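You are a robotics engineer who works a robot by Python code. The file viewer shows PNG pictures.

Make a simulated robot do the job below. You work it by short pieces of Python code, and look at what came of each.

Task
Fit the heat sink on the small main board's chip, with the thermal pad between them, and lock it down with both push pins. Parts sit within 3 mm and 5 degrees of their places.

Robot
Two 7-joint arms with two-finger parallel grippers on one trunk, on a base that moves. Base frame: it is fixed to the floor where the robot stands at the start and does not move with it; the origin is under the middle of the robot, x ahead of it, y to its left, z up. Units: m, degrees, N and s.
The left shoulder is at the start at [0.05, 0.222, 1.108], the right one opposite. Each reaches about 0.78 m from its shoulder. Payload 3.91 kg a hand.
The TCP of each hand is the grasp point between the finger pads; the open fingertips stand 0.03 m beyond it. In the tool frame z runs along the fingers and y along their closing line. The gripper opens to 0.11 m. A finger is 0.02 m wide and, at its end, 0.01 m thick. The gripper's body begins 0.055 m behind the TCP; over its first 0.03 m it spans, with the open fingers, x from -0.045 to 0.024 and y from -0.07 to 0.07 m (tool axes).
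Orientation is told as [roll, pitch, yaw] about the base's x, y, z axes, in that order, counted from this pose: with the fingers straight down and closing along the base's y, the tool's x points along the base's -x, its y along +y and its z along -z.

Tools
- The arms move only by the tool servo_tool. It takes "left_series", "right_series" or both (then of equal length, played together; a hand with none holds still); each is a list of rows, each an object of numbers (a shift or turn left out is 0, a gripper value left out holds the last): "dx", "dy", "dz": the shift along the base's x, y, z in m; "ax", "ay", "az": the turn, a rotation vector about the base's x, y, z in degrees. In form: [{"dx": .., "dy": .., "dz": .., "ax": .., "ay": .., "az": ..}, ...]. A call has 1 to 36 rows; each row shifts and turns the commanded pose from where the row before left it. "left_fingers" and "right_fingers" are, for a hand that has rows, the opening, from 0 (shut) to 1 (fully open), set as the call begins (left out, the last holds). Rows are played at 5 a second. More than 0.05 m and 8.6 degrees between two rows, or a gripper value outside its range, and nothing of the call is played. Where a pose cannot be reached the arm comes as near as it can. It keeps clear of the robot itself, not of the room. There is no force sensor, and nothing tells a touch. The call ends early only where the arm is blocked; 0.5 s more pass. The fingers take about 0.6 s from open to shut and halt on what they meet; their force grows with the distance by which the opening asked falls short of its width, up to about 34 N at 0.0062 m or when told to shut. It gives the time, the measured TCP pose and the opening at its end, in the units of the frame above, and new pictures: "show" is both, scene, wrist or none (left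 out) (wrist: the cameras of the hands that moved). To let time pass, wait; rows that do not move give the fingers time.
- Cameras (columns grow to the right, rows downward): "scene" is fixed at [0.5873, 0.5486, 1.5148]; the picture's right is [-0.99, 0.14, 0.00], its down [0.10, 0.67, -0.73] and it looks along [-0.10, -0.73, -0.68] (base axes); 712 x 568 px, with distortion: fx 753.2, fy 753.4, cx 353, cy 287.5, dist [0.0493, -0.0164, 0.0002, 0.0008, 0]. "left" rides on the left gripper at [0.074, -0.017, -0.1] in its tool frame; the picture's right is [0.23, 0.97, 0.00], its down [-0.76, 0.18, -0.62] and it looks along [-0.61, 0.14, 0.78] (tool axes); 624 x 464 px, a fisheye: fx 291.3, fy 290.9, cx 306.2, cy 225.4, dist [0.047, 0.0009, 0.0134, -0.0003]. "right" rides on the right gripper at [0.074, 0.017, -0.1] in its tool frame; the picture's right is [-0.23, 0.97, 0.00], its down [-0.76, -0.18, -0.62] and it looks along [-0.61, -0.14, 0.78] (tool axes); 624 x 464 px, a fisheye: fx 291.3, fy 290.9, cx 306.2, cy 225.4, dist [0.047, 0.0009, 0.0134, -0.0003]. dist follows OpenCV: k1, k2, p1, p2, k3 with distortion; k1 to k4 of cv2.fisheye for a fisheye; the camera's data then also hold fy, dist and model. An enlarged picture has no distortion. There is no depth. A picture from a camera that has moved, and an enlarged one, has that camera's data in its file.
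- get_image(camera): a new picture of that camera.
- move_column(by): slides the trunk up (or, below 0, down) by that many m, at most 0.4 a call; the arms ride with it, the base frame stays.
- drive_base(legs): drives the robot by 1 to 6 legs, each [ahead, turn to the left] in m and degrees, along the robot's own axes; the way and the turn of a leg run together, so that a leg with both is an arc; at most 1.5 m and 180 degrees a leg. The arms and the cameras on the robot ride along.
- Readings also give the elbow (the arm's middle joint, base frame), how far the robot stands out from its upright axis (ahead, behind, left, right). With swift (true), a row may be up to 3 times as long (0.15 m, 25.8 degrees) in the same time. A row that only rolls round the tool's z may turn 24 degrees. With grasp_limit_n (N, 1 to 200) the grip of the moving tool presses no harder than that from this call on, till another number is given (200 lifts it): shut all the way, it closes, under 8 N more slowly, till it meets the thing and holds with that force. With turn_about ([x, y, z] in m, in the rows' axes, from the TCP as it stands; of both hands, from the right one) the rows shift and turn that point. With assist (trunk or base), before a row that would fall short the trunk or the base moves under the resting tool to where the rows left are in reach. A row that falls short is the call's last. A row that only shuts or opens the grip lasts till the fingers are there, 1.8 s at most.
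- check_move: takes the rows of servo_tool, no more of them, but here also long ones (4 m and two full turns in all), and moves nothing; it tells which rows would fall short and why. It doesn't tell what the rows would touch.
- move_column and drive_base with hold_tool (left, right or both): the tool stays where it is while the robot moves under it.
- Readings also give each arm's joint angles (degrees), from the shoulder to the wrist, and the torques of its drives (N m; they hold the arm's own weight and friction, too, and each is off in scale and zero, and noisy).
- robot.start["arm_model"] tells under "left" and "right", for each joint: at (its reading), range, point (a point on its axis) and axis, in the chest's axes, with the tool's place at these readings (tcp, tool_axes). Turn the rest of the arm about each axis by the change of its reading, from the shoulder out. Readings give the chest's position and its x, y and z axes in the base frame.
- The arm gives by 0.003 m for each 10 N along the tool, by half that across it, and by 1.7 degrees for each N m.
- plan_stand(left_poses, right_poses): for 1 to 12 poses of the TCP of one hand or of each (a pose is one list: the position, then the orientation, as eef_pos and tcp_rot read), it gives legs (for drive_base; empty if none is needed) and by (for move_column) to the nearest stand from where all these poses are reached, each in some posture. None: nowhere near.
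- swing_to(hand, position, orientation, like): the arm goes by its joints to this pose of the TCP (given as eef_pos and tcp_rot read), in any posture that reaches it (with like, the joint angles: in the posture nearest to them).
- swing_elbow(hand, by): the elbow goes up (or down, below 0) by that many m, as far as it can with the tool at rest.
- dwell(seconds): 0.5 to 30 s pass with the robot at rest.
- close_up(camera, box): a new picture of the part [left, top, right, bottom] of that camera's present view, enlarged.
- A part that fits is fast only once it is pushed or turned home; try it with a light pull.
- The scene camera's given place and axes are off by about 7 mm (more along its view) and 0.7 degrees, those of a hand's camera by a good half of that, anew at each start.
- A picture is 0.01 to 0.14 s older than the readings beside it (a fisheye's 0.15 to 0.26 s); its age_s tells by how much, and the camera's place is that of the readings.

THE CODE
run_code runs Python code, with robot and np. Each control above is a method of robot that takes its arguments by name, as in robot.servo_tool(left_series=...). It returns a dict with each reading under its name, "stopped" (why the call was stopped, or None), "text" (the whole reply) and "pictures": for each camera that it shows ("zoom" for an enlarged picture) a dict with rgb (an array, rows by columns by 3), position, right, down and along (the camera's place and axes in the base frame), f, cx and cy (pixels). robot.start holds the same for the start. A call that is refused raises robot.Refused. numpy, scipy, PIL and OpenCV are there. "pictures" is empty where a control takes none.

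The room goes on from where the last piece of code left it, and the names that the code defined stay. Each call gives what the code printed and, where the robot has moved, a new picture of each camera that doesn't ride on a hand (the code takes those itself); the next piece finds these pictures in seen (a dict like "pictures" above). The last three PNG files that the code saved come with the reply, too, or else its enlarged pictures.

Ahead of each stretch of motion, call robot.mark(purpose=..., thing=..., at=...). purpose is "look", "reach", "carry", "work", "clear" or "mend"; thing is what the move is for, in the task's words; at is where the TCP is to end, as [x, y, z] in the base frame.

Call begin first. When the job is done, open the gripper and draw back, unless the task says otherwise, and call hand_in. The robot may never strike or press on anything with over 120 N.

Request:
begin()

```text
The code runs in /workdir/runs/start0.
t: 0.0
left_eef_pos: [0.3574, 0.1896, 1.1603]
left_tcp_rot: [-0.1, -0.1, 0.2]
left_finger_gap: 0.1098
left_joint angles: [120.3, 45.7, -79.8, 104.2, 120.6, -113.9, 67.2]
left_joint torques: [10.16, -0.89, 3.9, -2.37, 0.31, -0.01, 0.02]
left_elbow: [0.2396, 0.4187, 1.2246]
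right_eef_pos: [0.408, -0.1367, 1.1649]
right_tcp_rot: [0.0, -0.1, 0.0]
right_finger_gap: 0.1099
right_joint angles: [115.7, 31.9, -77.2, 89.7, -66.2, 115.2, -114.3]
right_joint torques: [10.92, -0.69, 5.09, -2.79, 0.13, 0.1, -0.17]
right_elbow: [0.2849, -0.364, 1.2276]
trunk travel left (down, up): [-0.35, 0.132]
robot x, y, heading: [0.0022, 0.0005, 0.3]
stands out: [0.453, 0.293, 0.487, 0.431]
chest position: [0.0001, 0.0008, 1.1078]
chest axes: [[1.0, 0.0, 0.0], [0.0, 1.0, 0.0], [0.0, 0.0, 1.0]]
at 0 s; pictures: scene
```

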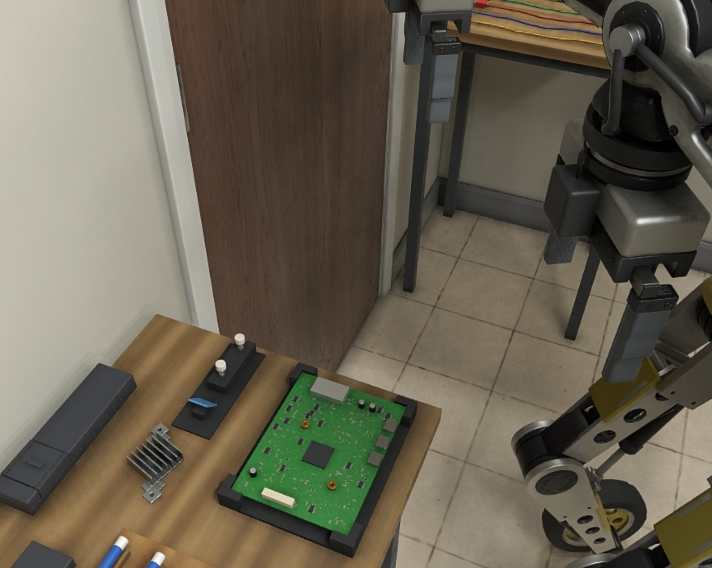

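```python
from PIL import Image
import cv2, json
print(robot.start.keys())
print({k:v for k,v in robot.start['pictures']['scene'].items() if k!='rgb'})
print(robot.start['arm_model'])
def save(p,name): Image.fromarray(np.asarray(p['rgb']).astype(np.uint8)).save(name)
Z={}
for n,b in dict(a=[110,410,210,510],b=[165,325,275,440],c=[210,355,430,560]).items():
    r=robot.close_up(camera='scene',box=b); Z[n]=r['pictures']['zoom']; save(Z[n],n+'.png')
    print({k:v for k,v in Z[n].items() if k!='rgb'},Z[n]['rgb'].shape)
```

```text
dict_keys(['stopped', 'text', 't', 'left_eef_pos', 'left_tcp_rot', 'left_finger_gap', 'left_joint angles', 'left_joint torques', 'left_elbow', 'right_eef_pos', 'right_tcp_rot', 'right_finger_gap', 'right_joint angles', 'right_joint torques', 'right_elbow', 'trunk travel left (down, up)', 'robot x, y, heading', 'stands out', 'chest position', 'chest axes', 'pictures', 'arm_model'])
{'position': array([0.5873, 0.5486, 1.5148]), 'right': array([-0.9899,  0.1416,  0.    ]), 'down': array([ 0.0963,  0.6732, -0.7331]), 'along': array([-0.1038, -0.7258, -0.6801]), 'f': 753.2, 'cx': 353.0, 'cy': 287.5, 'fy': 753.4, 'dist': array([ 0.0493, -0.0164,  0.0002,  0.0008,  0.    ]), 'model': 'radial', 'age_s': 0.047}
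{'left': {'at': [120.26, 45.71, -79.82, 104.2, 120.63, -113.89, 67.21], 'range': [[-66.0, 170.0], [-23.0, 147.0], [-147.0, 147.0], [2.0, 144.0], [-164.0, 164.0], [-115.0, 115.0], [-172.0, 172.0]], 'point': [[0.05, 0.1578, 0.0], [0.05, 0.2222, 0.0], [0.1038, 0.2862, 0.0314], [0.2399, 0.4215, 0.1149], [0.2869, 0.3545, 0.1616], [0.3566, 0.1896, 0.2411], [0.3566, 0.1895, 0.1861]], 'axis': [[0.0, -1.0, 0.0], [-0.5039, 0.0, 0.8638], [-0.6031, -0.7158, -0.3518], [0.6053, -0.1235, -0.7864], [-0.3556, 0.8419, -0.4059], [-0.9212, -0.3891, 0.0], [-0.0004, 0.0009, 1.0]], 'slides': [False, False, False, False, False, False, False], 'tcp': [0.3566, 0.1894, 0.0511], 'tool_axes': [[-1.0, -0.0019, -0.0004], [-0.0019, 1.0, -0.0009], [0.0004, -0.0009, -1.0]]}, 'right': {'at': [115.65, 31.91, -77.19, 89.67, -66.22, 115.16, -114.35], 'range': [[-66.0, 170.0], [-23.0, 147.0], [-147.0, 147.0], [2.0, 144.0], [-164.0, 164.0], [-115.0, 115.0], [-172.0, 172.0]], 'point': [[0.05, -0.1578, 0.0], [0.05, -0.2222, 0.0], [0.1183, -0.2694, 0.0328], [0.2851, -0.363, 0.1178], [0.3347, -0.2977, 0.1643], [0.4078, -0.1362, 0.2476], [0.4078, -0.1362, 0.1926]], 'axis': [[0.0, -1.0, 0.0], [0.4329, 0.0, -0.9014], [0.7652, -0.5286, 0.3675], [-0.5278, -0.1883, 0.8282], [0.3731, 0.8246, 0.4252], [-0.9111, 0.4122, -0.0001], [0.0001, 0.0, -1.0]], 'slides': [False, False, False, False, False, False, False], 'tcp': [0.4078, -0.1362, 0.0576], 'tool_axes': [[-1.0, 0.0, -0.0001], [0.0, 1.0, 0.0], [0.0001, 0.0, -1.0]]}}
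{'position': array([0.5873, 0.5486, 1.5148]), 'right': array([-0.9899,  0.1416,  0.    ]), 'down': array([ 0.0963,  0.6732, -0.7331]), 'along': array([-0.1038, -0.7258, -0.6801]), 'f': 4325.0, 'cx': 1458.5, 'cy': -699.2, 'age_s': 0.047} (571, 712, 3)
{'position': array([0.5873, 0.5486, 1.5148]), 'right': array([-0.9899,  0.1416,  0.    ]), 'down': array([ 0.0963,  0.6732, -0.7331]), 'along': array([-0.1038, -0.7258, -0.6801]), 'f': 3746.9, 'cx': 1015.9, 'cy': -185.9, 'age_s': 0.047} (571, 712, 3)
{'position': array([0.5873, 0.5486, 1.5148]), 'right': array([-0.9899,  0.1416,  0.    ]), 'down': array([ 0.0963,  0.6732, -0.7331]), 'along': array([-0.1038, -0.7258, -0.6801]), 'f': 2114.7, 'cx': 448.3, 'cy': -189.2, 'age_s': 0.047} (571, 712, 3)
at 0 s; pictures: a.png, b.png, c.png
```

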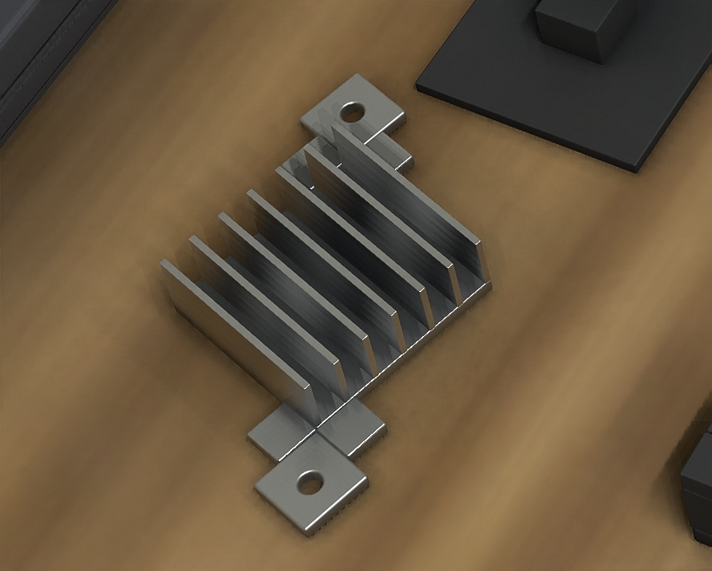

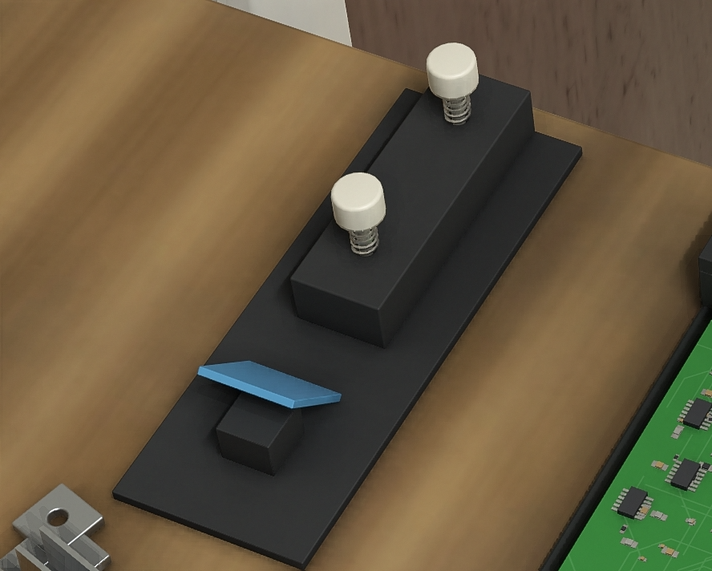

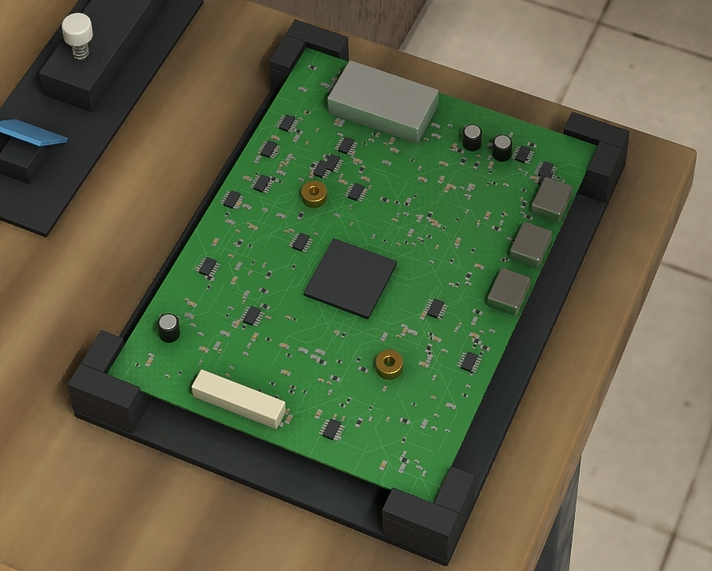

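```python
r=robot.close_up(camera='scene',box=[175,385,235,432]); Z['pad']=r['pictures']['zoom']; save(Z['pad'],'a.png')
L0=robot.get_image(camera='left')['pictures']['left']; save(L0,'b.png')
R0=robot.get_image(camera='right')['pictures']['right']; save(R0,'c.png')
for p in (L0,R0): print({k:v for k,v in p.items() if k!='rgb'})
```

```text
{'position': array([0.2845, 0.1718, 1.2593]), 'right': array([-2.299e-01,  9.732e-01,  7.000e-04]), 'down': array([0.761 , 0.1793, 0.6234]), 'along': array([ 0.6066,  0.1439, -0.7819]), 'f': 291.3, 'cx': 306.2, 'cy': 225.4, 'fy': 290.9, 'dist': array([ 0.047 ,  0.0009,  0.0134, -0.0003]), 'model': 'fisheye', 'age_s': 0.224}
{'position': array([ 0.3347, -0.1203,  1.2662]), 'right': array([2.265e-01, 9.741e-01, 2.000e-04]), 'down': array([ 0.7631, -0.1776,  0.6215]), 'along': array([ 0.6053, -0.1406, -0.7835]), 'f': 291.3, 'cx': 306.2, 'cy': 225.4, 'fy': 290.9, 'dist': array([ 0.047 ,  0.0009,  0.0134, -0.0003]), 'model': 'fisheye', 'age_s': 0.191}
at 0 s; pictures: a.png, b.png, c.png
```

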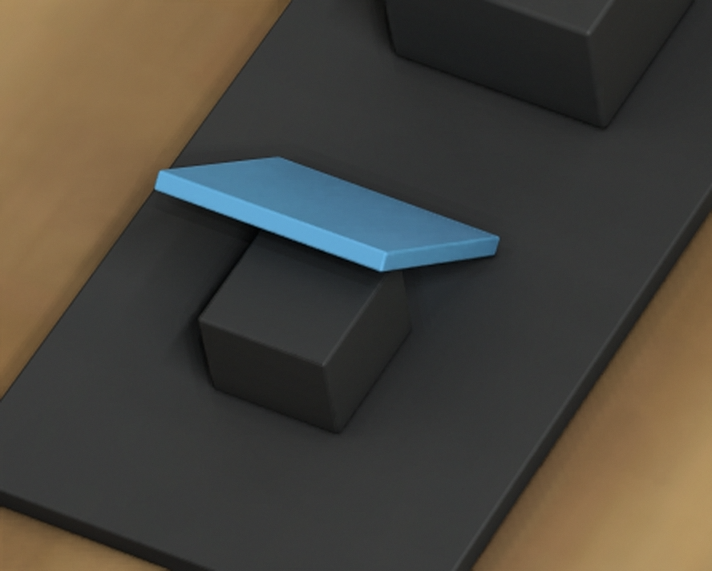

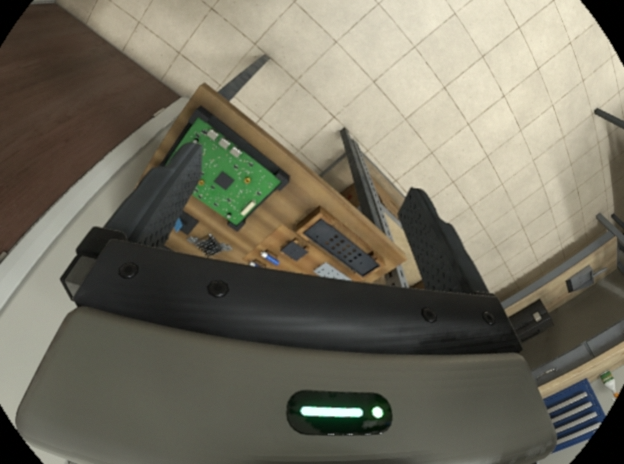

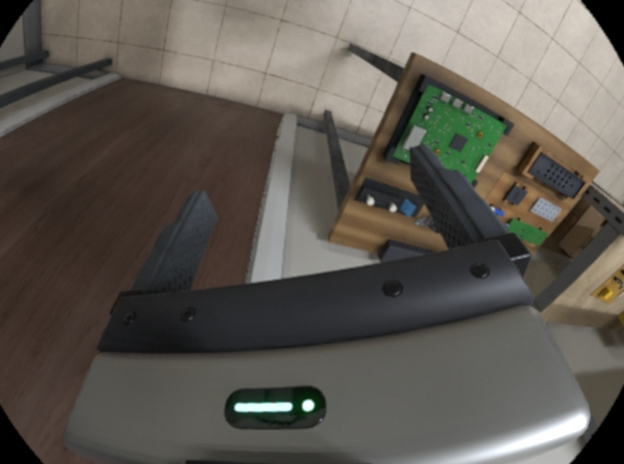

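```python
Z['L1']=robot.close_up(camera='left',box=[150,100,310,270])['pictures']['zoom']; save(Z['L1'],'a.png')
Z['R1']=robot.close_up(camera='right',box=[340,70,520,250])['pictures']['zoom']; save(Z['R1'],'b.png')
Z['R2']=robot.close_up(camera='right',box=[470,130,610,260])['pictures']['zoom']; save(Z['R2'],'c.png')
for k in ('L1','R1','R2'): print({k:v for k,v in Z[k].items() if k!='rgb'},Z[k]['rgb'].shape)
```

```text
{'position': array([0.2845, 0.1718, 1.2593]), 'right': array([-2.299e-01,  9.732e-01,  7.000e-04]), 'down': array([0.761 , 0.1793, 0.6234]), 'along': array([ 0.6066,  0.1439, -0.7819]), 'f': 934.9, 'cx': 595.6, 'cy': 466.4, 'age_s': 0.224} (624, 624, 3)
{'position': array([ 0.3347, -0.1203,  1.2662]), 'right': array([2.265e-01, 9.741e-01, 2.000e-04]), 'down': array([ 0.7631, -0.1776,  0.6215]), 'along': array([ 0.6053, -0.1406, -0.7835]), 'f': 739.4, 'cx': -86.4, 'cy': 533.1, 'age_s': 0.191} (624, 624, 3)
{'position': array([ 0.3347, -0.1203,  1.2662]), 'right': array([2.265e-01, 9.741e-01, 2.000e-04]), 'down': array([ 0.7631, -0.1776,  0.6215]), 'along': array([ 0.6053, -0.1406, -0.7835]), 'f': 654.8, 'cx': -406.5, 'cy': 417.3, 'age_s': 0.191} (624, 624, 3)
at 0 s; pictures: a.png, b.png, c.png
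```

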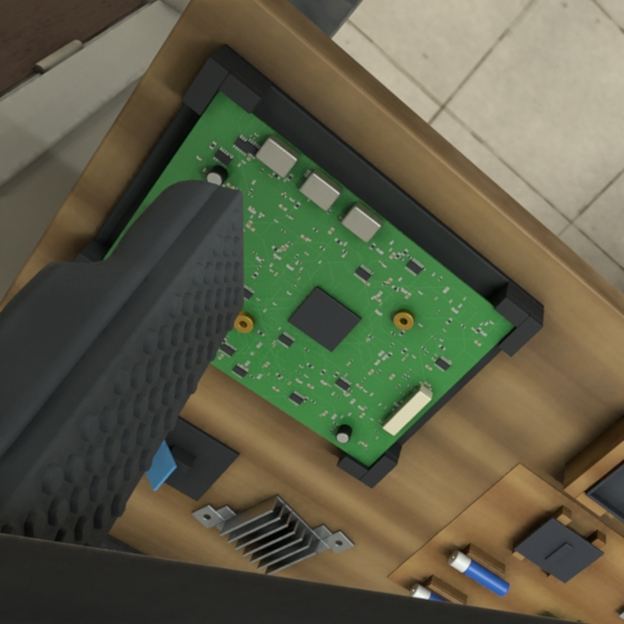

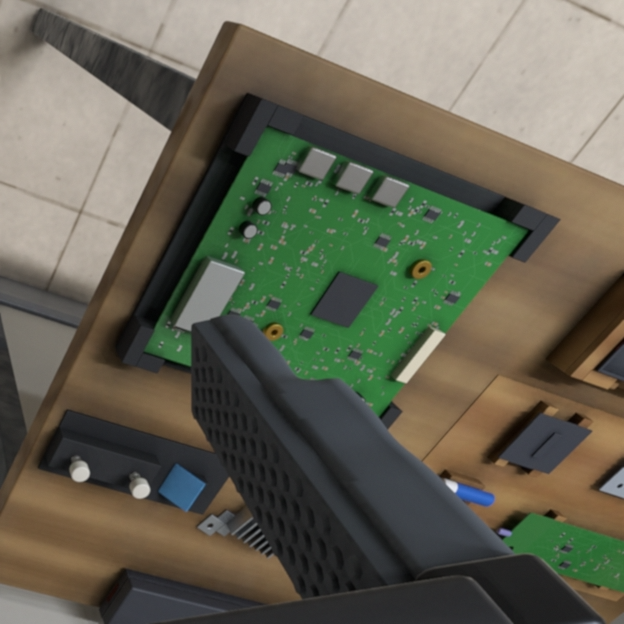

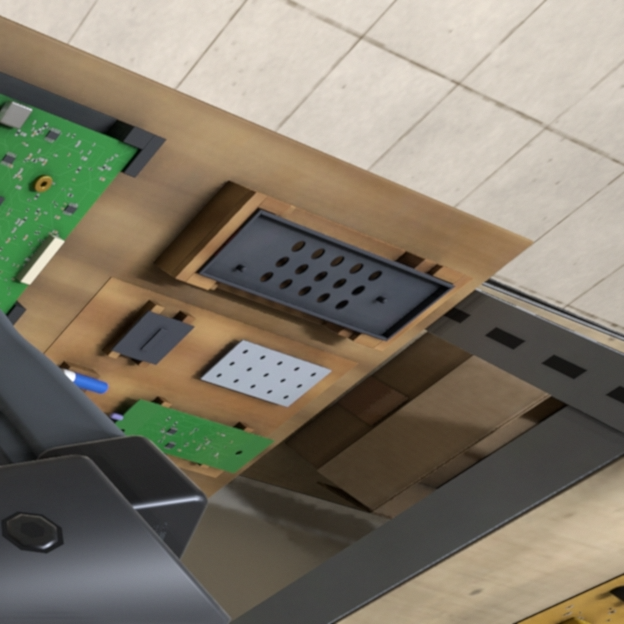

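```python
def ray(p,u,v):
    f=p['f'];fy=p.get('fy',f)
    x=(u-p['cx'])/f;y=(v-p['cy'])/fy
    m=p.get('model')
    if m=='fisheye':
        q=cv2.fisheye.undistortPoints(np.array([[[x,y]]],float),np.eye(3),np.array(p['dist'],float))[0,0];x,y=q
    elif m=='radial':
        q=cv2.undistortPoints(np.array([[[x,y]]],float),np.eye(3),np.array(p['dist'],float))[0,0];x,y=q
    d=np.array(p['along'])+x*np.array(p['right'])+y*np.array(p['down'])
    return np.array(p['position']),d/np.linalg.norm(d)
def proj(p,X):
    X=np.atleast_2d(X)-np.array(p['position'])
    c=np.stack([X@np.array(p['right']),X@np.array(p['down']),X@np.array(p['along'])],1)
    xy=c[:,:2]/c[:,2:]
    m=p.get('model')
    if m=='fisheye':
        xy=cv2.fisheye.distortPoints(xy[None].copy(),np.eye(3),np.array(p['dist'],float))[0]
    elif m=='radial':
        xy=cv2.projectPoints(c,np.zeros(3),np.zeros(3),np.eye(3),np.array(p['dist'],float))[0][:,0]
    return xy*[p['f'],p.get('fy',p['f'])]+[p['cx'],p['cy']]
def tri(*obs):
    A=np.zeros((3,3));b=np.zeros(3);rs=[ray(*o) for o in obs]
    for o,d in rs:
        M=np.eye(3)-np.outer(d,d);A+=M;b+=M@o
    X=np.linalg.solve(A,b)
    return X,[np.linalg.norm(np.cross(X-o,d))*1000 for o,d in rs]
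def onz(p,u,v,z):
    o,d=ray(p,u,v);return o+d*(z-o[2])/d[2]
np.set_printoptions(precision=4,suppress=True,linewidth=150)
print('A',tri((Z['c'],388.5,361),(Z['L1'],403.5,321.5),(Z['R1'],422,270)))
print('B',tri((Z['c'],314,191),(Z['L1'],243,324),(Z['R1'],274,332)))
print('chip',tri((Z['c'],351,277),(Z['L1'],324,318),(Z['R1'],344.5,299)))
print('ear1',tri((Z['a'],352,112),(Z['L1'],209,517),(Z['R1'],211,526)))
print('ear2',tri((Z['a'],310,483),(Z['L1'],338,543)))
print('pin1',tri((Z['b'],452,60),(Z['R1'],80,472)))
print('pin2',tri((Z['b'],358,190),(Z['R1'],140,489)))
print('tablecorner',tri((Z['c'],695,152),(Z['R1'],229,22)))
```

```text
A (array([0.5428, 0.128 , 0.8438]), [np.float64(7.952561817797047), np.float64(5.74459232729532), np.float64(2.3828700085419188)])
B (array([0.5629, 0.0486, 0.8434]), [np.float64(7.803524293010825), np.float64(5.368415800804856), np.float64(2.6413926545431017)])
chip (array([0.5522, 0.0882, 0.8408]), [np.float64(8.150773734723252), np.float64(5.69533092742823), np.float64(2.615794886860459)])
ear1 (array([0.7236, 0.0209, 0.8236]), [np.float64(8.79074729834122), np.float64(6.77692096981065), np.float64(2.1851711207087283)])
ear2 (array([0.729 , 0.1008, 0.8227]), [np.float64(7.122446384733216), np.float64(7.12244638473309)])
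pin1 (array([ 0.629 , -0.0773,  0.8609]), [np.float64(5.771669863044302), np.float64(5.771669863044524)])
pin2 (array([ 0.6519, -0.0391,  0.8608]), [np.float64(5.6662778061449535), np.float64(5.666277806144818)])
tablecorner (array([0.4043, 0.0253, 0.8167]), [np.float64(5.23705534311466), np.float64(5.2370553431146245)])
at 0 s; pictures: none, as the robot has not moved
```

```python
S0=robot.start['pictures']['scene']
zt=0.817
for n,uv in dict(c1=(441,409),c2=(157,314),e=(384,566),w=(0,495)).items(): print(n,onz(S0,*uv,zt))
for n,uv in dict(c1=(413,53),c2=(328,238),c3=(599,168)).items(): print('R',n,onz(R0,*uv,zt))
for n,uv in dict(c1=(203,84),c3=(406,258)).items(): print('L',n,onz(L0,*uv,zt))
print('leg foot', onz(R0,351,47,0), onz(L0,266,57,0), onz(L0,344,130,0))
print('wheel',onz(S0,610,550,0.0), 'knee')
for uv in [(335,239),(397,261),(368,316),(304,291)]: print('chip',onz(Z['c'],*uv,0.841))
for uv in [(163,262),(308,386),(479,241),(333,123)]: print('fin',onz(Z['a'],*uv,0.84))
for uv in [(113,494),(303,565),(581,150),(408,88)]: print('tray',onz(Z['b'],*uv,0.82))
import inspect
print([m for m in dir(robot) if not m.startswith('_')])
print(robot.start['text'])
```

```text
c1 [0.4092 0.0231 0.817 ]
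c2 [ 0.742 -0.182  0.817]
e [0.5073 0.201  0.817 ]
w [0.8895 0.066  0.817 ]
R c1 [0.3999 0.0269 0.817 ]
R c2 [ 0.7239 -0.165   0.817 ]
R c3 [0.67   0.4913 0.817 ]
L c1 [0.3968 0.0382 0.817 ]
L c3 [0.6671 0.4906 0.817 ]
leg foot [0.4554 0.038  0.    ] [0.4454 0.0428 0.    ] [0.686  0.4428 0.    ]
wheel [-0.0696 -0.176   0.    ] knee
chip [0.5619 0.063  0.841 ]
chip [0.5395 0.0765 0.841 ]
chip [0.5533 0.0992 0.841 ]
chip [0.5759 0.0849 0.841 ]
fin [0.7587 0.0534 0.84  ]
fin [0.7308 0.0843 0.84  ]
fin [0.7009 0.057  0.84  ]
fin [0.729 0.026 0.84 ]
tray [0.7174 0.0036 0.82  ]
tray [0.6745 0.0295 0.82  ]
tray [ 0.6057 -0.0866  0.82  ]
tray [ 0.6478 -0.1139  0.82  ]
['Refused', 'start']
t: 0.0
left_eef_pos: [0.3574, 0.1896, 1.1603]
left_tcp_rot: [-0.1, -0.1, 0.2]
left_finger_gap: 0.1098
left_joint angles: [120.3, 45.7, -79.8, 104.2, 120.6, -113.9, 67.2]
left_joint torques: [10.16, -0.89, 3.9, -2.37, 0.31, -0.01, 0.02]
left_elbow: [0.2396, 0.4187, 1.2246]
right_eef_pos: [0.408, -0.1367, 1.1649]
right_tcp_rot: [0.0, -0.1, 0.0]
right_finger_gap: 0.1099
right_joint angles: [115.7, 31.9, -77.2, 89.7, -66.2, 115.2, -114.3]
right_joint torques: [10.92, -0.69, 5.09, -2.79, 0.13, 0.1, -0.17]
right_elbow: [0.2849, -0.364, 1.2276]
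trunk travel left (down, up): [-0.35, 0.132]
robot x, y, heading: [0.0022, 0.0005, 0.3]
stands out: [0.453, 0.293, 0.487, 0.431]
chest position: [0.0001, 0.0008, 1.1078]
chest axes: [[1.0, 0.0, 0.0], [0.0, 1.0, 0.0], [0.0, 0.0, 1.0]]
at 0 s; pictures: none, as the robot has not moved
```

```python
Z['Rpad']=robot.close_up(camera='right',box=[352,178,432,238])['pictures']['zoom']; save(Z['Rpad'],'a.png')
Z['Lpad']=robot.close_up(camera='left',box=[160,200,240,270])['pictures']['zoom']; save(Z['Lpad'],'b.png')
Z['pins']=robot.close_up(camera='scene',box=[200,328,262,390])['pictures']['zoom']; save(Z['pins'],'c.png')
```

```text
at 0 s; pictures: a.png, b.png, c.png
```

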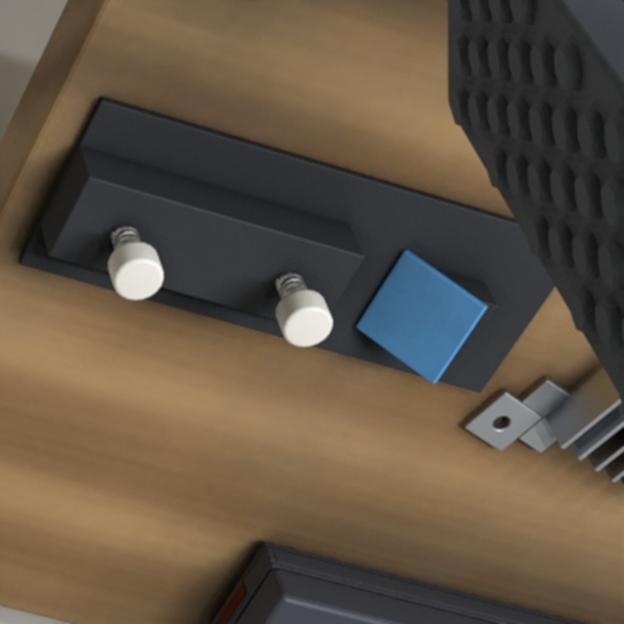

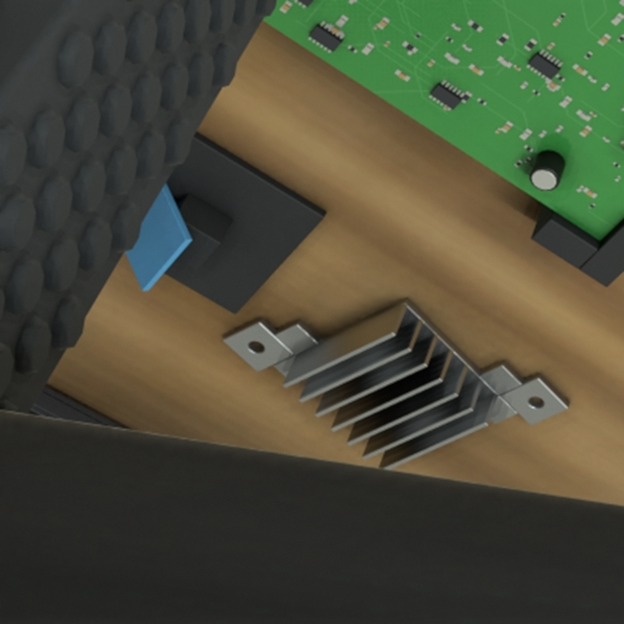

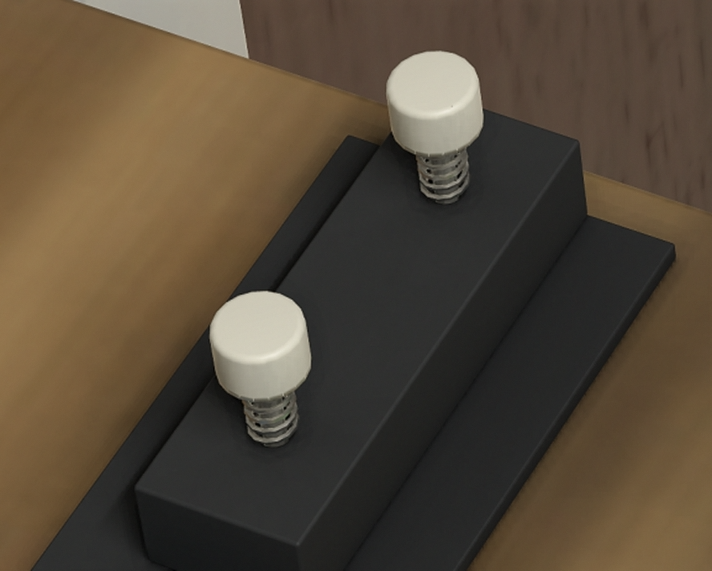

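```python
Z['Sb']=robot.close_up(camera='scene',box=[268,410,368,500])['pictures']['zoom']; save(Z['Sb'],'a.png')
Z['Rb']=robot.close_up(camera='right',box=[420,108,495,183])['pictures']['zoom']; save(Z['Rb'],'b.png')
Z['Lb']=robot.close_up(camera='left',box=[190,145,265,220])['pictures']['zoom']; save(Z['Lb'],'c.png')
```

```text
at 0 s; pictures: a.png, b.png, c.png
```

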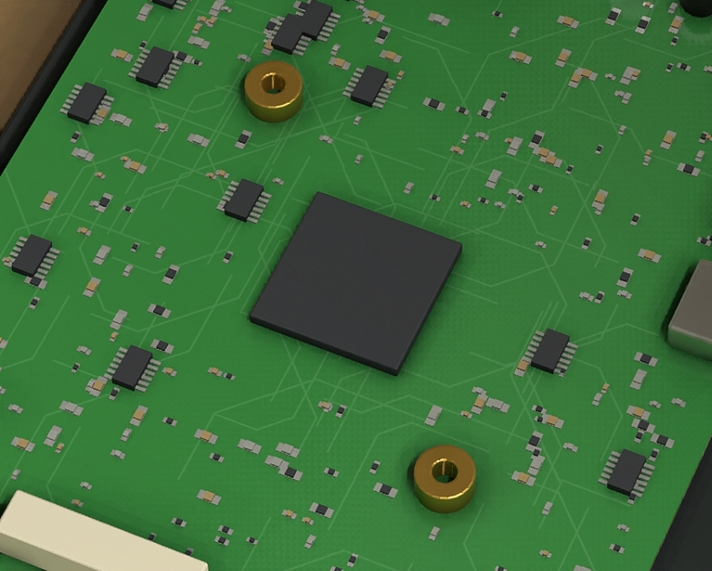

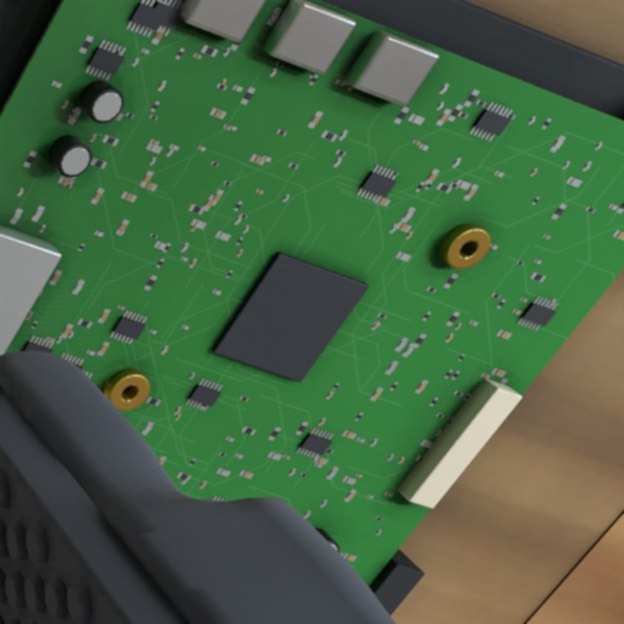

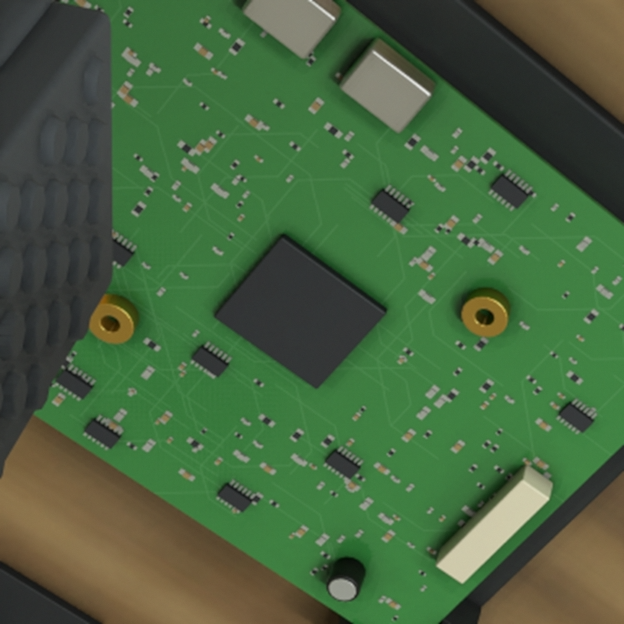

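```python
from scipy.optimize import least_squares
from scipy.spatial.transform import Rotation as Rot
CAL={c:np.zeros(6) for c in ('scene','left','right')}
def corr(p,cam,cal=None):
    c=(CAL[cam] if cal is None else cal)
    R=np.stack([p['right'],p['down'],p['along']],1).astype(float)
    U,_,Vt=np.linalg.svd(R);R=U@Vt
    R2=R@Rot.from_rotvec(c[3:]).as_matrix()
    q=dict(p);q['position']=np.array(p['position'])+R@c[:3];q['right'],q['down'],q['along']=R2.T
    return q
CAM={}
for k in Z: CAM[k]='scene' if k in('a','b','c','pad','pins','Sb') else ('left' if k[0]=='L' else 'right')
OBS=[]
def add(k,**pts):
    for n,uv in pts.items(): OBS.append((k,n,uv[0],uv[1]))
add('Sb',B=(273,83.5),A=(444.5,471),cB=(318,192),c2=(462,243),cA=(397,371),c4=(250,317))
add('Rb',A=(468.5,249),B=(130,392),cA=(367,285),c2=(280,254),cB=(215.5,351),c4=(300,380))
add('Lb',A=(484,316),B=(112,323),cA=(386,311),c2=(283,237),cB=(216,314),c4=(318,387))
add('pad',p1=(160,170),p2=(278,157),p3=(499,236),p4=(385,251))
add('Rpad',p3=(406,251),p4=(487,307),p1=(436,382),p2=(357,327),e1=(501,422),pin1=(137,277),pin2=(307,324),t1=(482,389),t3=(103,99),t4=(21,261))
add('Lpad',e1=(257,347),e2=(536,401),t1=(235,311),t2=(324,212),f7a=(284,385),f7b=(394,335),f1a=(386,467),f1b=(486,424),p4=(188,240),p1=(144,289))
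add('a',e1=(352,112),e2=(310,483),f1a=(163,262),f1b=(308,386),f7a=(333,123),f7b=(479,241))
add('b',t1=(113,494),t2=(303,565),t3=(581,150),t4=(408,88))
add('pins',pin1=(434,82),pin2=(259,324))
LEVEL=[['A','B'],['cA','cB','c2','c4'],['e1','e2'],['pin1','pin2'],['t1','t2','t3','t4'],['f1a','f1b','f7a','f7b']]
def BA(OBS,LEVEL,verbose=True):
    names=sorted({o[1] for o in OBS});X0=[]
    for n in names:
        ob=[(corr(Z[k],CAM[k]),u,v) for k,m,u,v in OBS if m==n]
        X0.append(tri(*ob)[0])
    cams=['scene','left','right']
    def res(x,raw=False):
        cal={c:x[6*i:6*i+6] for i,c in enumerate(cams)};P=dict(zip(names,x[18:].reshape(-1,3)))
        r=[];cz={k:corr(Z[k],CAM[k],cal[CAM[k]]) for k in {o[0] for o in OBS}}
        for k,n,u,v in OBS: r+=list((proj(cz[k],P[n])[0]-[u,v])/1.5)
        if raw: return np.array(r).reshape(-1,2)*1.5
        for c in cams:
            s=(0.005,np.radians(.5)) if c=='scene' else (0.0025,np.radians(.25))
            r+=list(cal[c][:3]/s[0])+list(cal[c][3:]/s[1])
        for g in LEVEL:
            for n in g[1:]: r.append((P[n][2]-P[g[0]][2])/0.0002)
        return np.array(r)
    s=least_squares(res,np.r_[np.concatenate([CAL[c] for c in cams]),np.ravel(X0)],x_scale=0.001)
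    for i,c in enumerate(cams): CAL[c]=s.x[6*i:6*i+6].copy()
    P=dict(zip(names,s.x[18:].reshape(-1,3)))
    cov=np.linalg.inv(s.jac.T@s.jac);sd=np.sqrt(np.diag(cov))
    if verbose:
        for i,c in enumerate(cams): print(c,CAL[c][:3]*1000,np.degrees(CAL[c][3:]))
        for i,n in enumerate(names): print(n,P[n],sd[18+3*i:21+3*i]*1000)
        rr=res(s.x,True);print('rms',np.sqrt((rr**2).mean()))
        for o,e in zip(OBS,rr):
            if np.abs(e).max()>3: print(o,e)
    return P
P=BA(OBS,LEVEL)
n_=np.linalg.norm
print('pad sides',[n_(P[a]-P[b])*1000 for a,b in [('p1','p2'),('p2','p3'),('p3','p4'),('p4','p1')]])
nn=np.cross(P['p1']-P['p3'],P['p4']-P['p2']);nn/=n_(nn);print(nn,np.degrees(np.arccos(abs(nn[2]))))
print('AB',n_(P['A']-P['B']),'ee',n_(P['e1']-P['e2']),'chip',n_(P['cA']-P['c2']),n_(P['cB']-P['c2']))
```

```text
scene [ 3.2599  2.205  -1.209 ] [-0.3679  0.2609 -0.4396]
left [-0.8441  0.4591 -0.3366] [-0.1103 -0.1392  0.1496]
right [0.1663 0.0601 0.4948] [ 0.0841  0.0288 -0.0689]
A [0.5407 0.1299 0.8413] [2.6388 2.0723 4.2275]
B [0.5608 0.0506 0.8413] [2.7608 2.148  4.2331]
c2 [0.5326 0.0856 0.8387] [2.6081 2.0763 4.2478]
c4 [0.5689 0.095  0.8386] [2.7942 2.1    4.2507]
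cA [0.546  0.1085 0.8387] [2.6713 2.0747 4.2474]
cB [0.5553 0.0722 0.8387] [2.7274 2.1094 4.2514]
e1 [0.7211 0.0221 0.8211] [3.8107 2.4179 4.5533]
e2 [0.7249 0.104  0.8211] [3.7861 2.2809 4.5486]
f1a [0.7511 0.0626 0.8346] [3.966 2.357 4.405]
f1b [0.7236 0.0924 0.8347] [3.7508 2.2755 4.4039]
f7a [0.7218 0.0344 0.8346] [3.7726 2.3787 4.4101]
f7b [0.6938 0.0652 0.8347] [3.5585 2.2734 4.404 ]
p1 [ 0.6871 -0.0009  0.8406] [3.5566 2.4052 4.3799]
p2 [ 0.6786 -0.0158  0.8226] [3.549  2.4717 4.5458]
p3 [ 0.6574 -0.0031  0.8227] [3.3983 2.4011 4.5164]
p4 [0.6661 0.0116 0.8407] [3.4067 2.3403 4.3523]
pin1 [ 0.6267 -0.0742  0.8558] [3.2178 2.5813 4.2364]
pin2 [ 0.6496 -0.0355  0.8558] [3.3208 2.4434 4.2327]
t1 [0.7091 0.0166 0.8201] [3.7597 2.4132 4.5746]
t2 [0.6664 0.0417 0.8201] [3.4438 2.2983 4.5723]
t3 [ 0.5983 -0.0735  0.8201] [3.1019 2.6161 4.5762]
t4 [ 0.6402 -0.0991  0.8202] [3.3975 2.7999 4.5827]
rms 0.7759162954238428
('Lpad', 'f1a', 386, 467) [-3.2221  3.2672]
pad sides [np.float64(24.872366506813876), np.float64(24.668377834563504), np.float64(24.8308121924919), np.float64(24.472854136585152)]
[-0.3689 -0.6224  0.6903] 46.34545128899199
AB 0.08178894617840615 ee 0.08201951952194969 chip 0.026552771532680097 0.026349696515532484
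at 0 s; pictures: none, as the robot has not moved
```

```python
Z['hand']=robot.close_up(camera='scene',box=[500,140,712,400])['pictures']['zoom']; save(Z['hand'],'a.png');CAM['hand']='scene'
Z['tipL']=robot.close_up(camera='scene',box=[585,320,675,395])['pictures']['zoom']; save(Z['tipL'],'b.png');CAM['tipL']='scene'
Z['handR']=robot.close_up(camera='scene',box=[380,0,510,130])['pictures']['zoom']; save(Z['handR'],'c.png');CAM['handR']='scene'
R_HOME=np.diag([-1.,1,-1])
def Rtool(rpy): return Rot.from_euler('xyz',rpy,degrees=True).as_matrix()@R_HOME
def rpy_of(R): return Rot.from_matrix(R@R_HOME.T).as_euler('xyz',degrees=True)
print(Rtool([0,-46,59]))
poses=[[0.65,-0.02,0.852,0,-46,59],[0.551,0.09,0.87,0,0,59],[0.723,0.063,0.853,0,0,43],[0.723,0.063,0.95,0,0,43],[0.627,-0.074,0.88,0,0,95],[0.65,-0.036,0.88,0,0,95],[0.541,0.13,0.88,0,0,100],[0.561,0.05,0.88,0,0,100]]
r=robot.plan_stand(right_poses=poses);print(r['text'])
```

```text
[[-0.3578 -0.8572  0.3705]
 [-0.5954  0.515   0.6166]
 [-0.7193  0.     -0.6947]]
legs: [[0.0, 53.1], [0.375, 0.0], [0.0, -53.1]]
by: 0.0
at 0 s; pictures: scene, a.png, b.png, c.png
```

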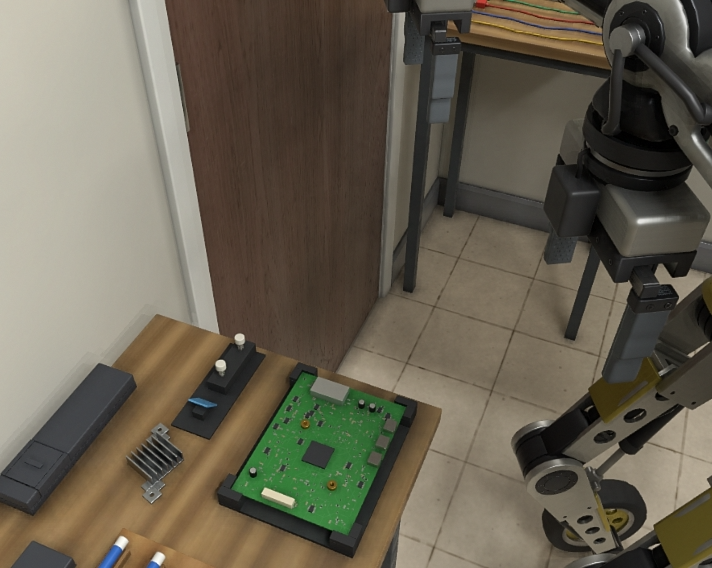

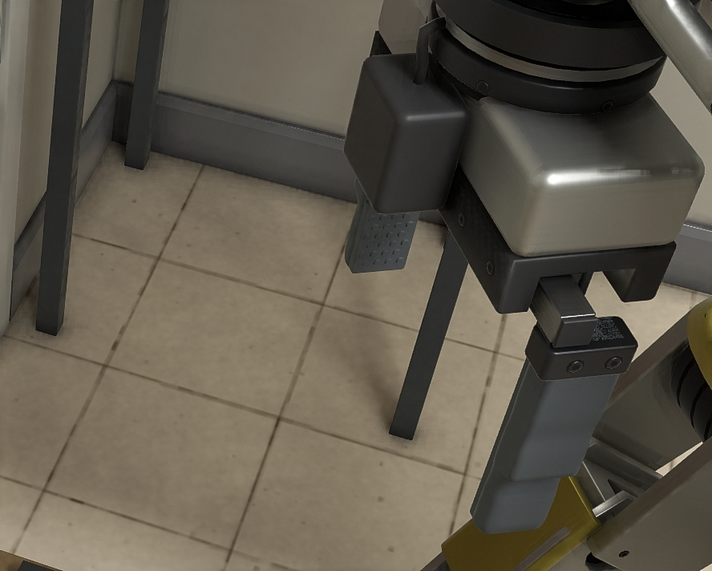

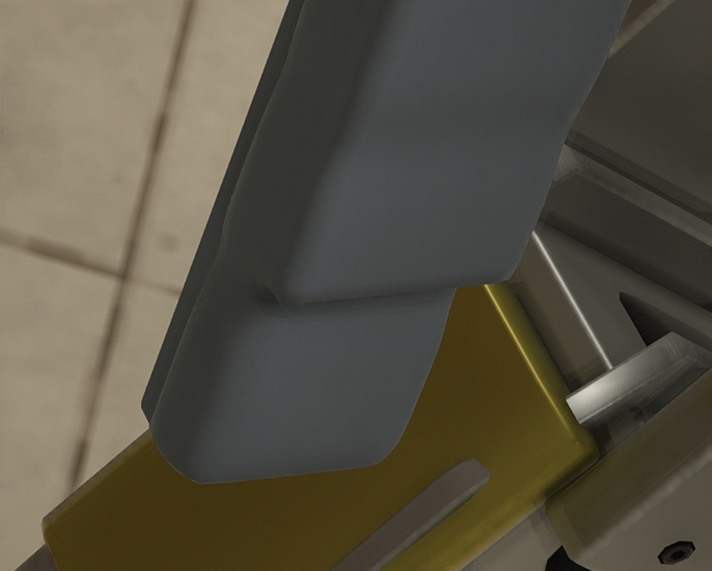

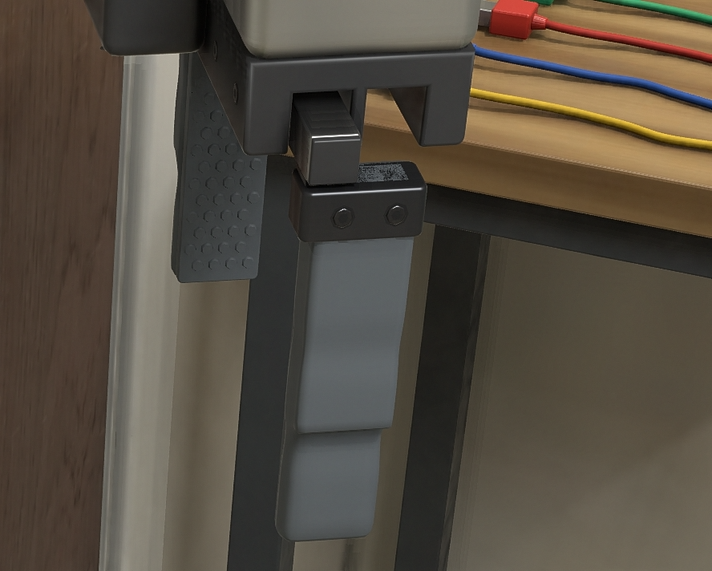

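```python
AM=robot.start['arm_model']['right']
def fk(q,AM=AM):
    R=np.eye(3);t=np.zeros(3);pts=[]
    for i in range(7):
        a=np.array(AM['axis'][i]);p=np.array(AM['point'][i])
        pts.append(R@p+t)
        Ri=Rot.from_rotvec(a/n_(a)*np.radians(q[i]-AM['at'][i])).as_matrix()
        t=t+R@(p-Ri@p);R=R@Ri
    return R@np.array(AM['tcp'])+t, R@np.array(AM['tool_axes']).T, pts
rng_=np.array(AM['range'],float)
def ik(pos,R,stand,q0,zc=1.108):
    x,y,h=stand;Rb=Rot.from_euler('z',h,degrees=True).as_matrix()
    pc=Rb.T@(np.array(pos)-[x,y,zc]);Rc=Rb.T@R
    def res(q):
        p,Rr,_=fk(q);mid=(q-rng_.mean(1))/(rng_[:,1]-rng_[:,0])*2
        return np.r_[(p-pc)*1000,np.degrees(Rot.from_matrix(Rr@Rc.T).as_rotvec())*3,0.5*mid**3]
    s=least_squares(res,np.clip(q0,rng_[:,0]+.1,rng_[:,1]-.1),bounds=(rng_[:,0],rng_[:,1]))
    return s.x,n_(s.fun[:6]),Rb@fk(s.x)[2][3]+[x,y,zc]
for stand in [(0,0,59),(0.08,0.035,45),(0.12,0.05,45),(0.14,0.045,35),(0.1,0.1,45)]:
    print(stand);q=np.array(AM['at'])
    for p in poses:
        q,e,el=ik(p[:3],Rtool(p[3:]),stand,q);print('  ',np.round(q),round(e,1),el)
```

```text
(0, 0, 59)
   [  20.  115.  -75.  105. -124.  -15. -138.] 0.0 [ 0.4376 -0.2421  1.2124]
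   [ -28.  107.    7.  108.  -81.   65. -158.] 0.0 [ 0.4901 -0.1657  1.1794]
   [ -66.  109.   40.   66.  -74.   68. -172.] 13.7 [ 0.5086 -0.1219  1.1392]
   [ -66.  106.   63.   65.  -85.   89. -172.] 11.0 [ 0.5055 -0.1373  1.1394]
   [ -66.   77.   56.  117. -118.   91. -172.] 117.9 [ 0.4452 -0.2601  1.0765]
   [ -66.   83.   55.  111. -117.   86. -172.] 111.8 [ 0.4641 -0.2365  1.0893]
   [ -36.  120.   12.  116.  -90.   56. -172.] 40.6 [ 0.4897 -0.1112  1.2202]
   [ -28.  147.  -28.  124.  -91.   13. -172.] 49.3 [ 0.4282 -0.0486  1.3166]
(0.08, 0.035, 45)
   [  25.  109.  -67.  118. -133.    1. -140.] 0.0 [ 0.4576 -0.3088  1.1815]
   [ -47.  126.   26.  119.  -80.   56. -146.] 0.0 [ 0.5423 -0.1519  1.2173]
   [ -61.  127.   29.   78.  -62.   59. -170.] 0.0 [ 0.5582 -0.1282  1.183 ]
   [ -49.  125.   33.   80.  -64.   74. -169.] 0.0 [ 0.5445 -0.1524  1.2113]
   [ -26.  147.  -35.  126. -105.    5. -172.] 49.5 [ 0.4799 -0.1223  1.3194]
   [ -30.  147.  -26.  122.  -99.   10. -172.] 55.8 [ 0.4891 -0.1098  1.3117]
   [ -65.  124.   51.  119.  -90.   69. -172.] 18.3 [ 0.5594 -0.1344  1.1742]
   [ -33.  136.    4.  129.  -90.   41. -172.] 32.5 [ 0.5122 -0.1396  1.2775]
(0.12, 0.05, 45)
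   [  47.  113.  -89.  126. -137.    5. -142.] 0.0 [ 0.4626 -0.3211  1.1733]
   [  81.   73.  -91.  128.  -98.   84. -139.] 0.0 [ 0.5835 -0.1951  1.0913]
   [  79.   71.  -89.   92.  -94.   81. -158.] 0.0 [ 0.5866 -0.1875  1.0876]
   [  98.   72.  -94.   93.  -87.   93. -157.] 0.0 [ 0.5858 -0.1904  1.122 ]
   [ -22.  147.  -39.  132. -108.    6. -172.] 39.9 [ 0.5085 -0.1199  1.3276]
   [ -26.  147.  -30.  129. -101.   11. -172.] 45.6 [ 0.5184 -0.1067  1.3209]
   [ -66.  121.   54.  125.  -89.   71. -172.] 3.2 [ 0.5983 -0.1352  1.1651]
   [ -29.  133.    3.  135.  -90.   43. -172.] 20.4 [ 0.5484 -0.1445  1.2754]
(0.14, 0.045, 35)
   [  20.  100.  -55.  126. -137.   13. -140.] 0.0 [ 0.4763 -0.3518  1.1471]
   [  90.   55. -100.  122.  -96.   82. -136.] 0.0 [ 0.5947 -0.192   1.1036]
   [  85.   55.  -96.   87.  -92.   81. -156.] 0.0 [ 0.5945 -0.191   1.091 ]
   [ 100.   55.  -99.   88.  -84.   90. -156.] 0.0 [ 0.5924 -0.1944  1.1379]
   [ 130.   74. -147.  131. -105.   77. -172.] 64.0 [ 0.5375 -0.2934  1.1554]
   [ 129.   66. -147.  125. -102.   70. -172.] 58.8 [ 0.5543 -0.2618  1.1783]
   [ 100.   45. -110.  119.  -90.   76. -172.] 2.2 [ 0.6029 -0.1422  1.1408]
   [ 128.   50. -144.  130.  -90.   59. -172.] 17.6 [ 0.573  -0.1908  1.2183]
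(0.1, 0.1, 45)
   [  29.  117.  -81.  119. -132.  -11. -144.] 0.0 [ 0.4479 -0.2538  1.2129]
   [ -29.  113.    9.  130.  -88.   60. -147.] 0.0 [ 0.5389 -0.1611  1.2018]
   [ -48.  116.   19.   90.  -70.   59. -169.] 0.0 [ 0.5602 -0.1296  1.1834]
   [ -33.  113.   21.   91.  -70.   76. -169.] 0.0 [ 0.543  -0.1542  1.2011]
   [ -26.  147.  -50.  116. -164.  -24. -122.] 17.9 [ 0.5    -0.0615  1.3185]
   [ -30.  147.  -43.  112. -164.  -26. -117.] 24.9 [ 0.5095 -0.0501  1.3107]
   [ -30.  147.  -17.  134. -164.   -0. -104.] 60.9 [ 0.5087 -0.0416  1.3125]
   [ -24.  147.  -32.  134. -164.   -4. -115.] 45.0 [ 0.4946 -0.0614  1.3237]
at 0 s; pictures: none, as the robot has not moved
```

```python
poses=[[0.62,-0.03,0.98,0,-20,59],[0.659,-0.024,0.852,0,-46,59],[0.6,0.03,0.92,0,-20,59],[0.551,0.09,0.87,0,0,59],[0.64,0.07,0.93,0,0,5],[0.723,0.063,0.93,0,0,-46],[0.723,0.063,0.853,0,0,-46],[0.551,0.09,0.88,0,0,-31],[0.627,-0.074,0.88,0,0,-76],[0.65,-0.036,0.88,0,0,-76],[0.541,0.13,0.88,0,0,-76],[0.561,0.05,0.88,0,0,-76]]
for stand in [(0.094,0.03,35),(0.08,0.03,42)]:
    print(stand);q=np.array(AM['at'])
    for p in poses:
        q,e,el=ik(p[:3],Rtool(p[3:]),stand,q);print('  ',np.round(q),round(e,1),el)
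Sc=corr(S0,'scene')
for y in (-0.1,-0.15,-0.2,-0.25):
    for uv in [(512,445),(518,485),(597,518),(543,520)]:
        o,d=ray(Sc,*uv);print(y,uv,o+d*(y-o[1])/d[1])
Z['leg']=robot.close_up(camera='scene',box=[480,340,712,568])['pictures']['zoom']; save(Z['leg'],'a.png');CAM['leg']='scene'
```

```text
(0.094, 0.03, 35)
   [  76.   86.  -65.  119.  -89.   80. -170.] 0.0 [ 0.465  -0.3423  1.1065]
   [ -27.  107.  -10.  115. -131.    4. -138.] 0.0 [ 0.4714 -0.3264  1.1718]
   [ -35.  118.   22.  122.  -87.   46. -156.] 0.0 [ 0.4925 -0.2777  1.2184]
   [ -60.  139.   41.  112.  -77.   57. -147.] 0.0 [ 0.5402 -0.1553  1.2118]
   [ -54.  136.   40.   95.  -65.   66. -115.] 0.0 [ 0.5309 -0.1749  1.2272]
   [-61. 141.  40.  72. -58.  70. -82.] 0.0 [ 0.5422 -0.1436  1.2093]
   [-66. 147.  27.  71. -48.  55. -86.] 1.8 [ 0.5474 -0.1123  1.1953]
   [-58. 139.  41. 112. -75.  58. -58.] 0.0 [ 0.537  -0.1565  1.2196]
   [-34. 117.  12. 110. -76.  60. -42.] 0.0 [ 0.4904 -0.2864  1.21  ]
   [-45. 124.  21. 102. -70.  58. -43.] 0.0 [ 0.5128 -0.2428  1.2175]
   [-63. 145.  47. 108. -74.  60.  -9.] 0.0 [ 0.5423 -0.1218  1.2111]
   [-52. 133.  34. 115. -76.  57. -17.] 0.0 [ 0.5284 -0.1917  1.2245]
(0.08, 0.03, 42)
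   [ 124.   98. -110.  121.  -90.   84. -172.] 2.8 [ 0.4545 -0.332   1.0905]
   [   4.  107.  -45.  115. -131.    0. -139.] 0.0 [ 0.4654 -0.3104  1.1827]
   [ -13.  106.    2.  124.  -90.   53. -159.] 0.0 [ 0.485  -0.289   1.1842]
   [ -52.  130.   32.  115.  -78.   56. -147.] 0.0 [ 0.5388 -0.1518  1.2172]
   [ -45.  128.   30.   99.  -66.   66. -116.] 0.0 [ 0.5289 -0.173   1.2292]
   [-54. 133.  30.  76. -57.  68. -83.] 0.0 [ 0.5408 -0.1385  1.2176]
   [-63. 135.  27.  75. -55.  57. -84.] 0.0 [ 0.5522 -0.1175  1.19  ]
   [-50. 131.  31. 116. -76.  56. -58.] 0.0 [ 0.5354 -0.153   1.225 ]
   [ -8. 107. -12. 111. -81.  66. -43.] 0.0 [ 0.4802 -0.294   1.1858]
   [-31. 114.   8. 104. -74.  61. -44.] 0.0 [ 0.5073 -0.2488  1.203 ]
   [-56. 137.  38. 112. -75.  57.  -9.] 0.0 [ 0.5414 -0.1158  1.2214]
   [-43. 124.  23. 118. -78.  57. -18.] 0.0 [ 0.5257 -0.192   1.2233]
-0.1 (512, 445) [ 0.2326 -0.1     0.5258]
-0.1 (518, 485) [ 0.2038 -0.1     0.4067]
-0.1 (597, 518) [ 0.0328 -0.1     0.2634]
-0.1 (543, 520) [ 0.1373 -0.1     0.2796]
-0.15 (512, 445) [ 0.2056 -0.15    0.45  ]
-0.15 (518, 485) [ 0.1746 -0.15    0.3217]
-0.15 (597, 518) [-0.0095 -0.15    0.1675]
-0.15 (543, 520) [ 0.103  -0.15    0.1848]
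-0.2 (512, 445) [ 0.1786 -0.2     0.3741]
-0.2 (518, 485) [ 0.1454 -0.2     0.2367]
-0.2 (597, 518) [-0.0519 -0.2     0.0715]
-0.2 (543, 520) [ 0.0686 -0.2     0.0901]
-0.25 (512, 445) [ 0.1516 -0.25    0.2983]
-0.25 (518, 485) [ 0.1162 -0.25    0.1518]
-0.25 (597, 518) [-0.0942 -0.25   -0.0245]
-0.25 (543, 520) [ 0.0343 -0.25   -0.0046]
at 0 s; pictures: a.png
```

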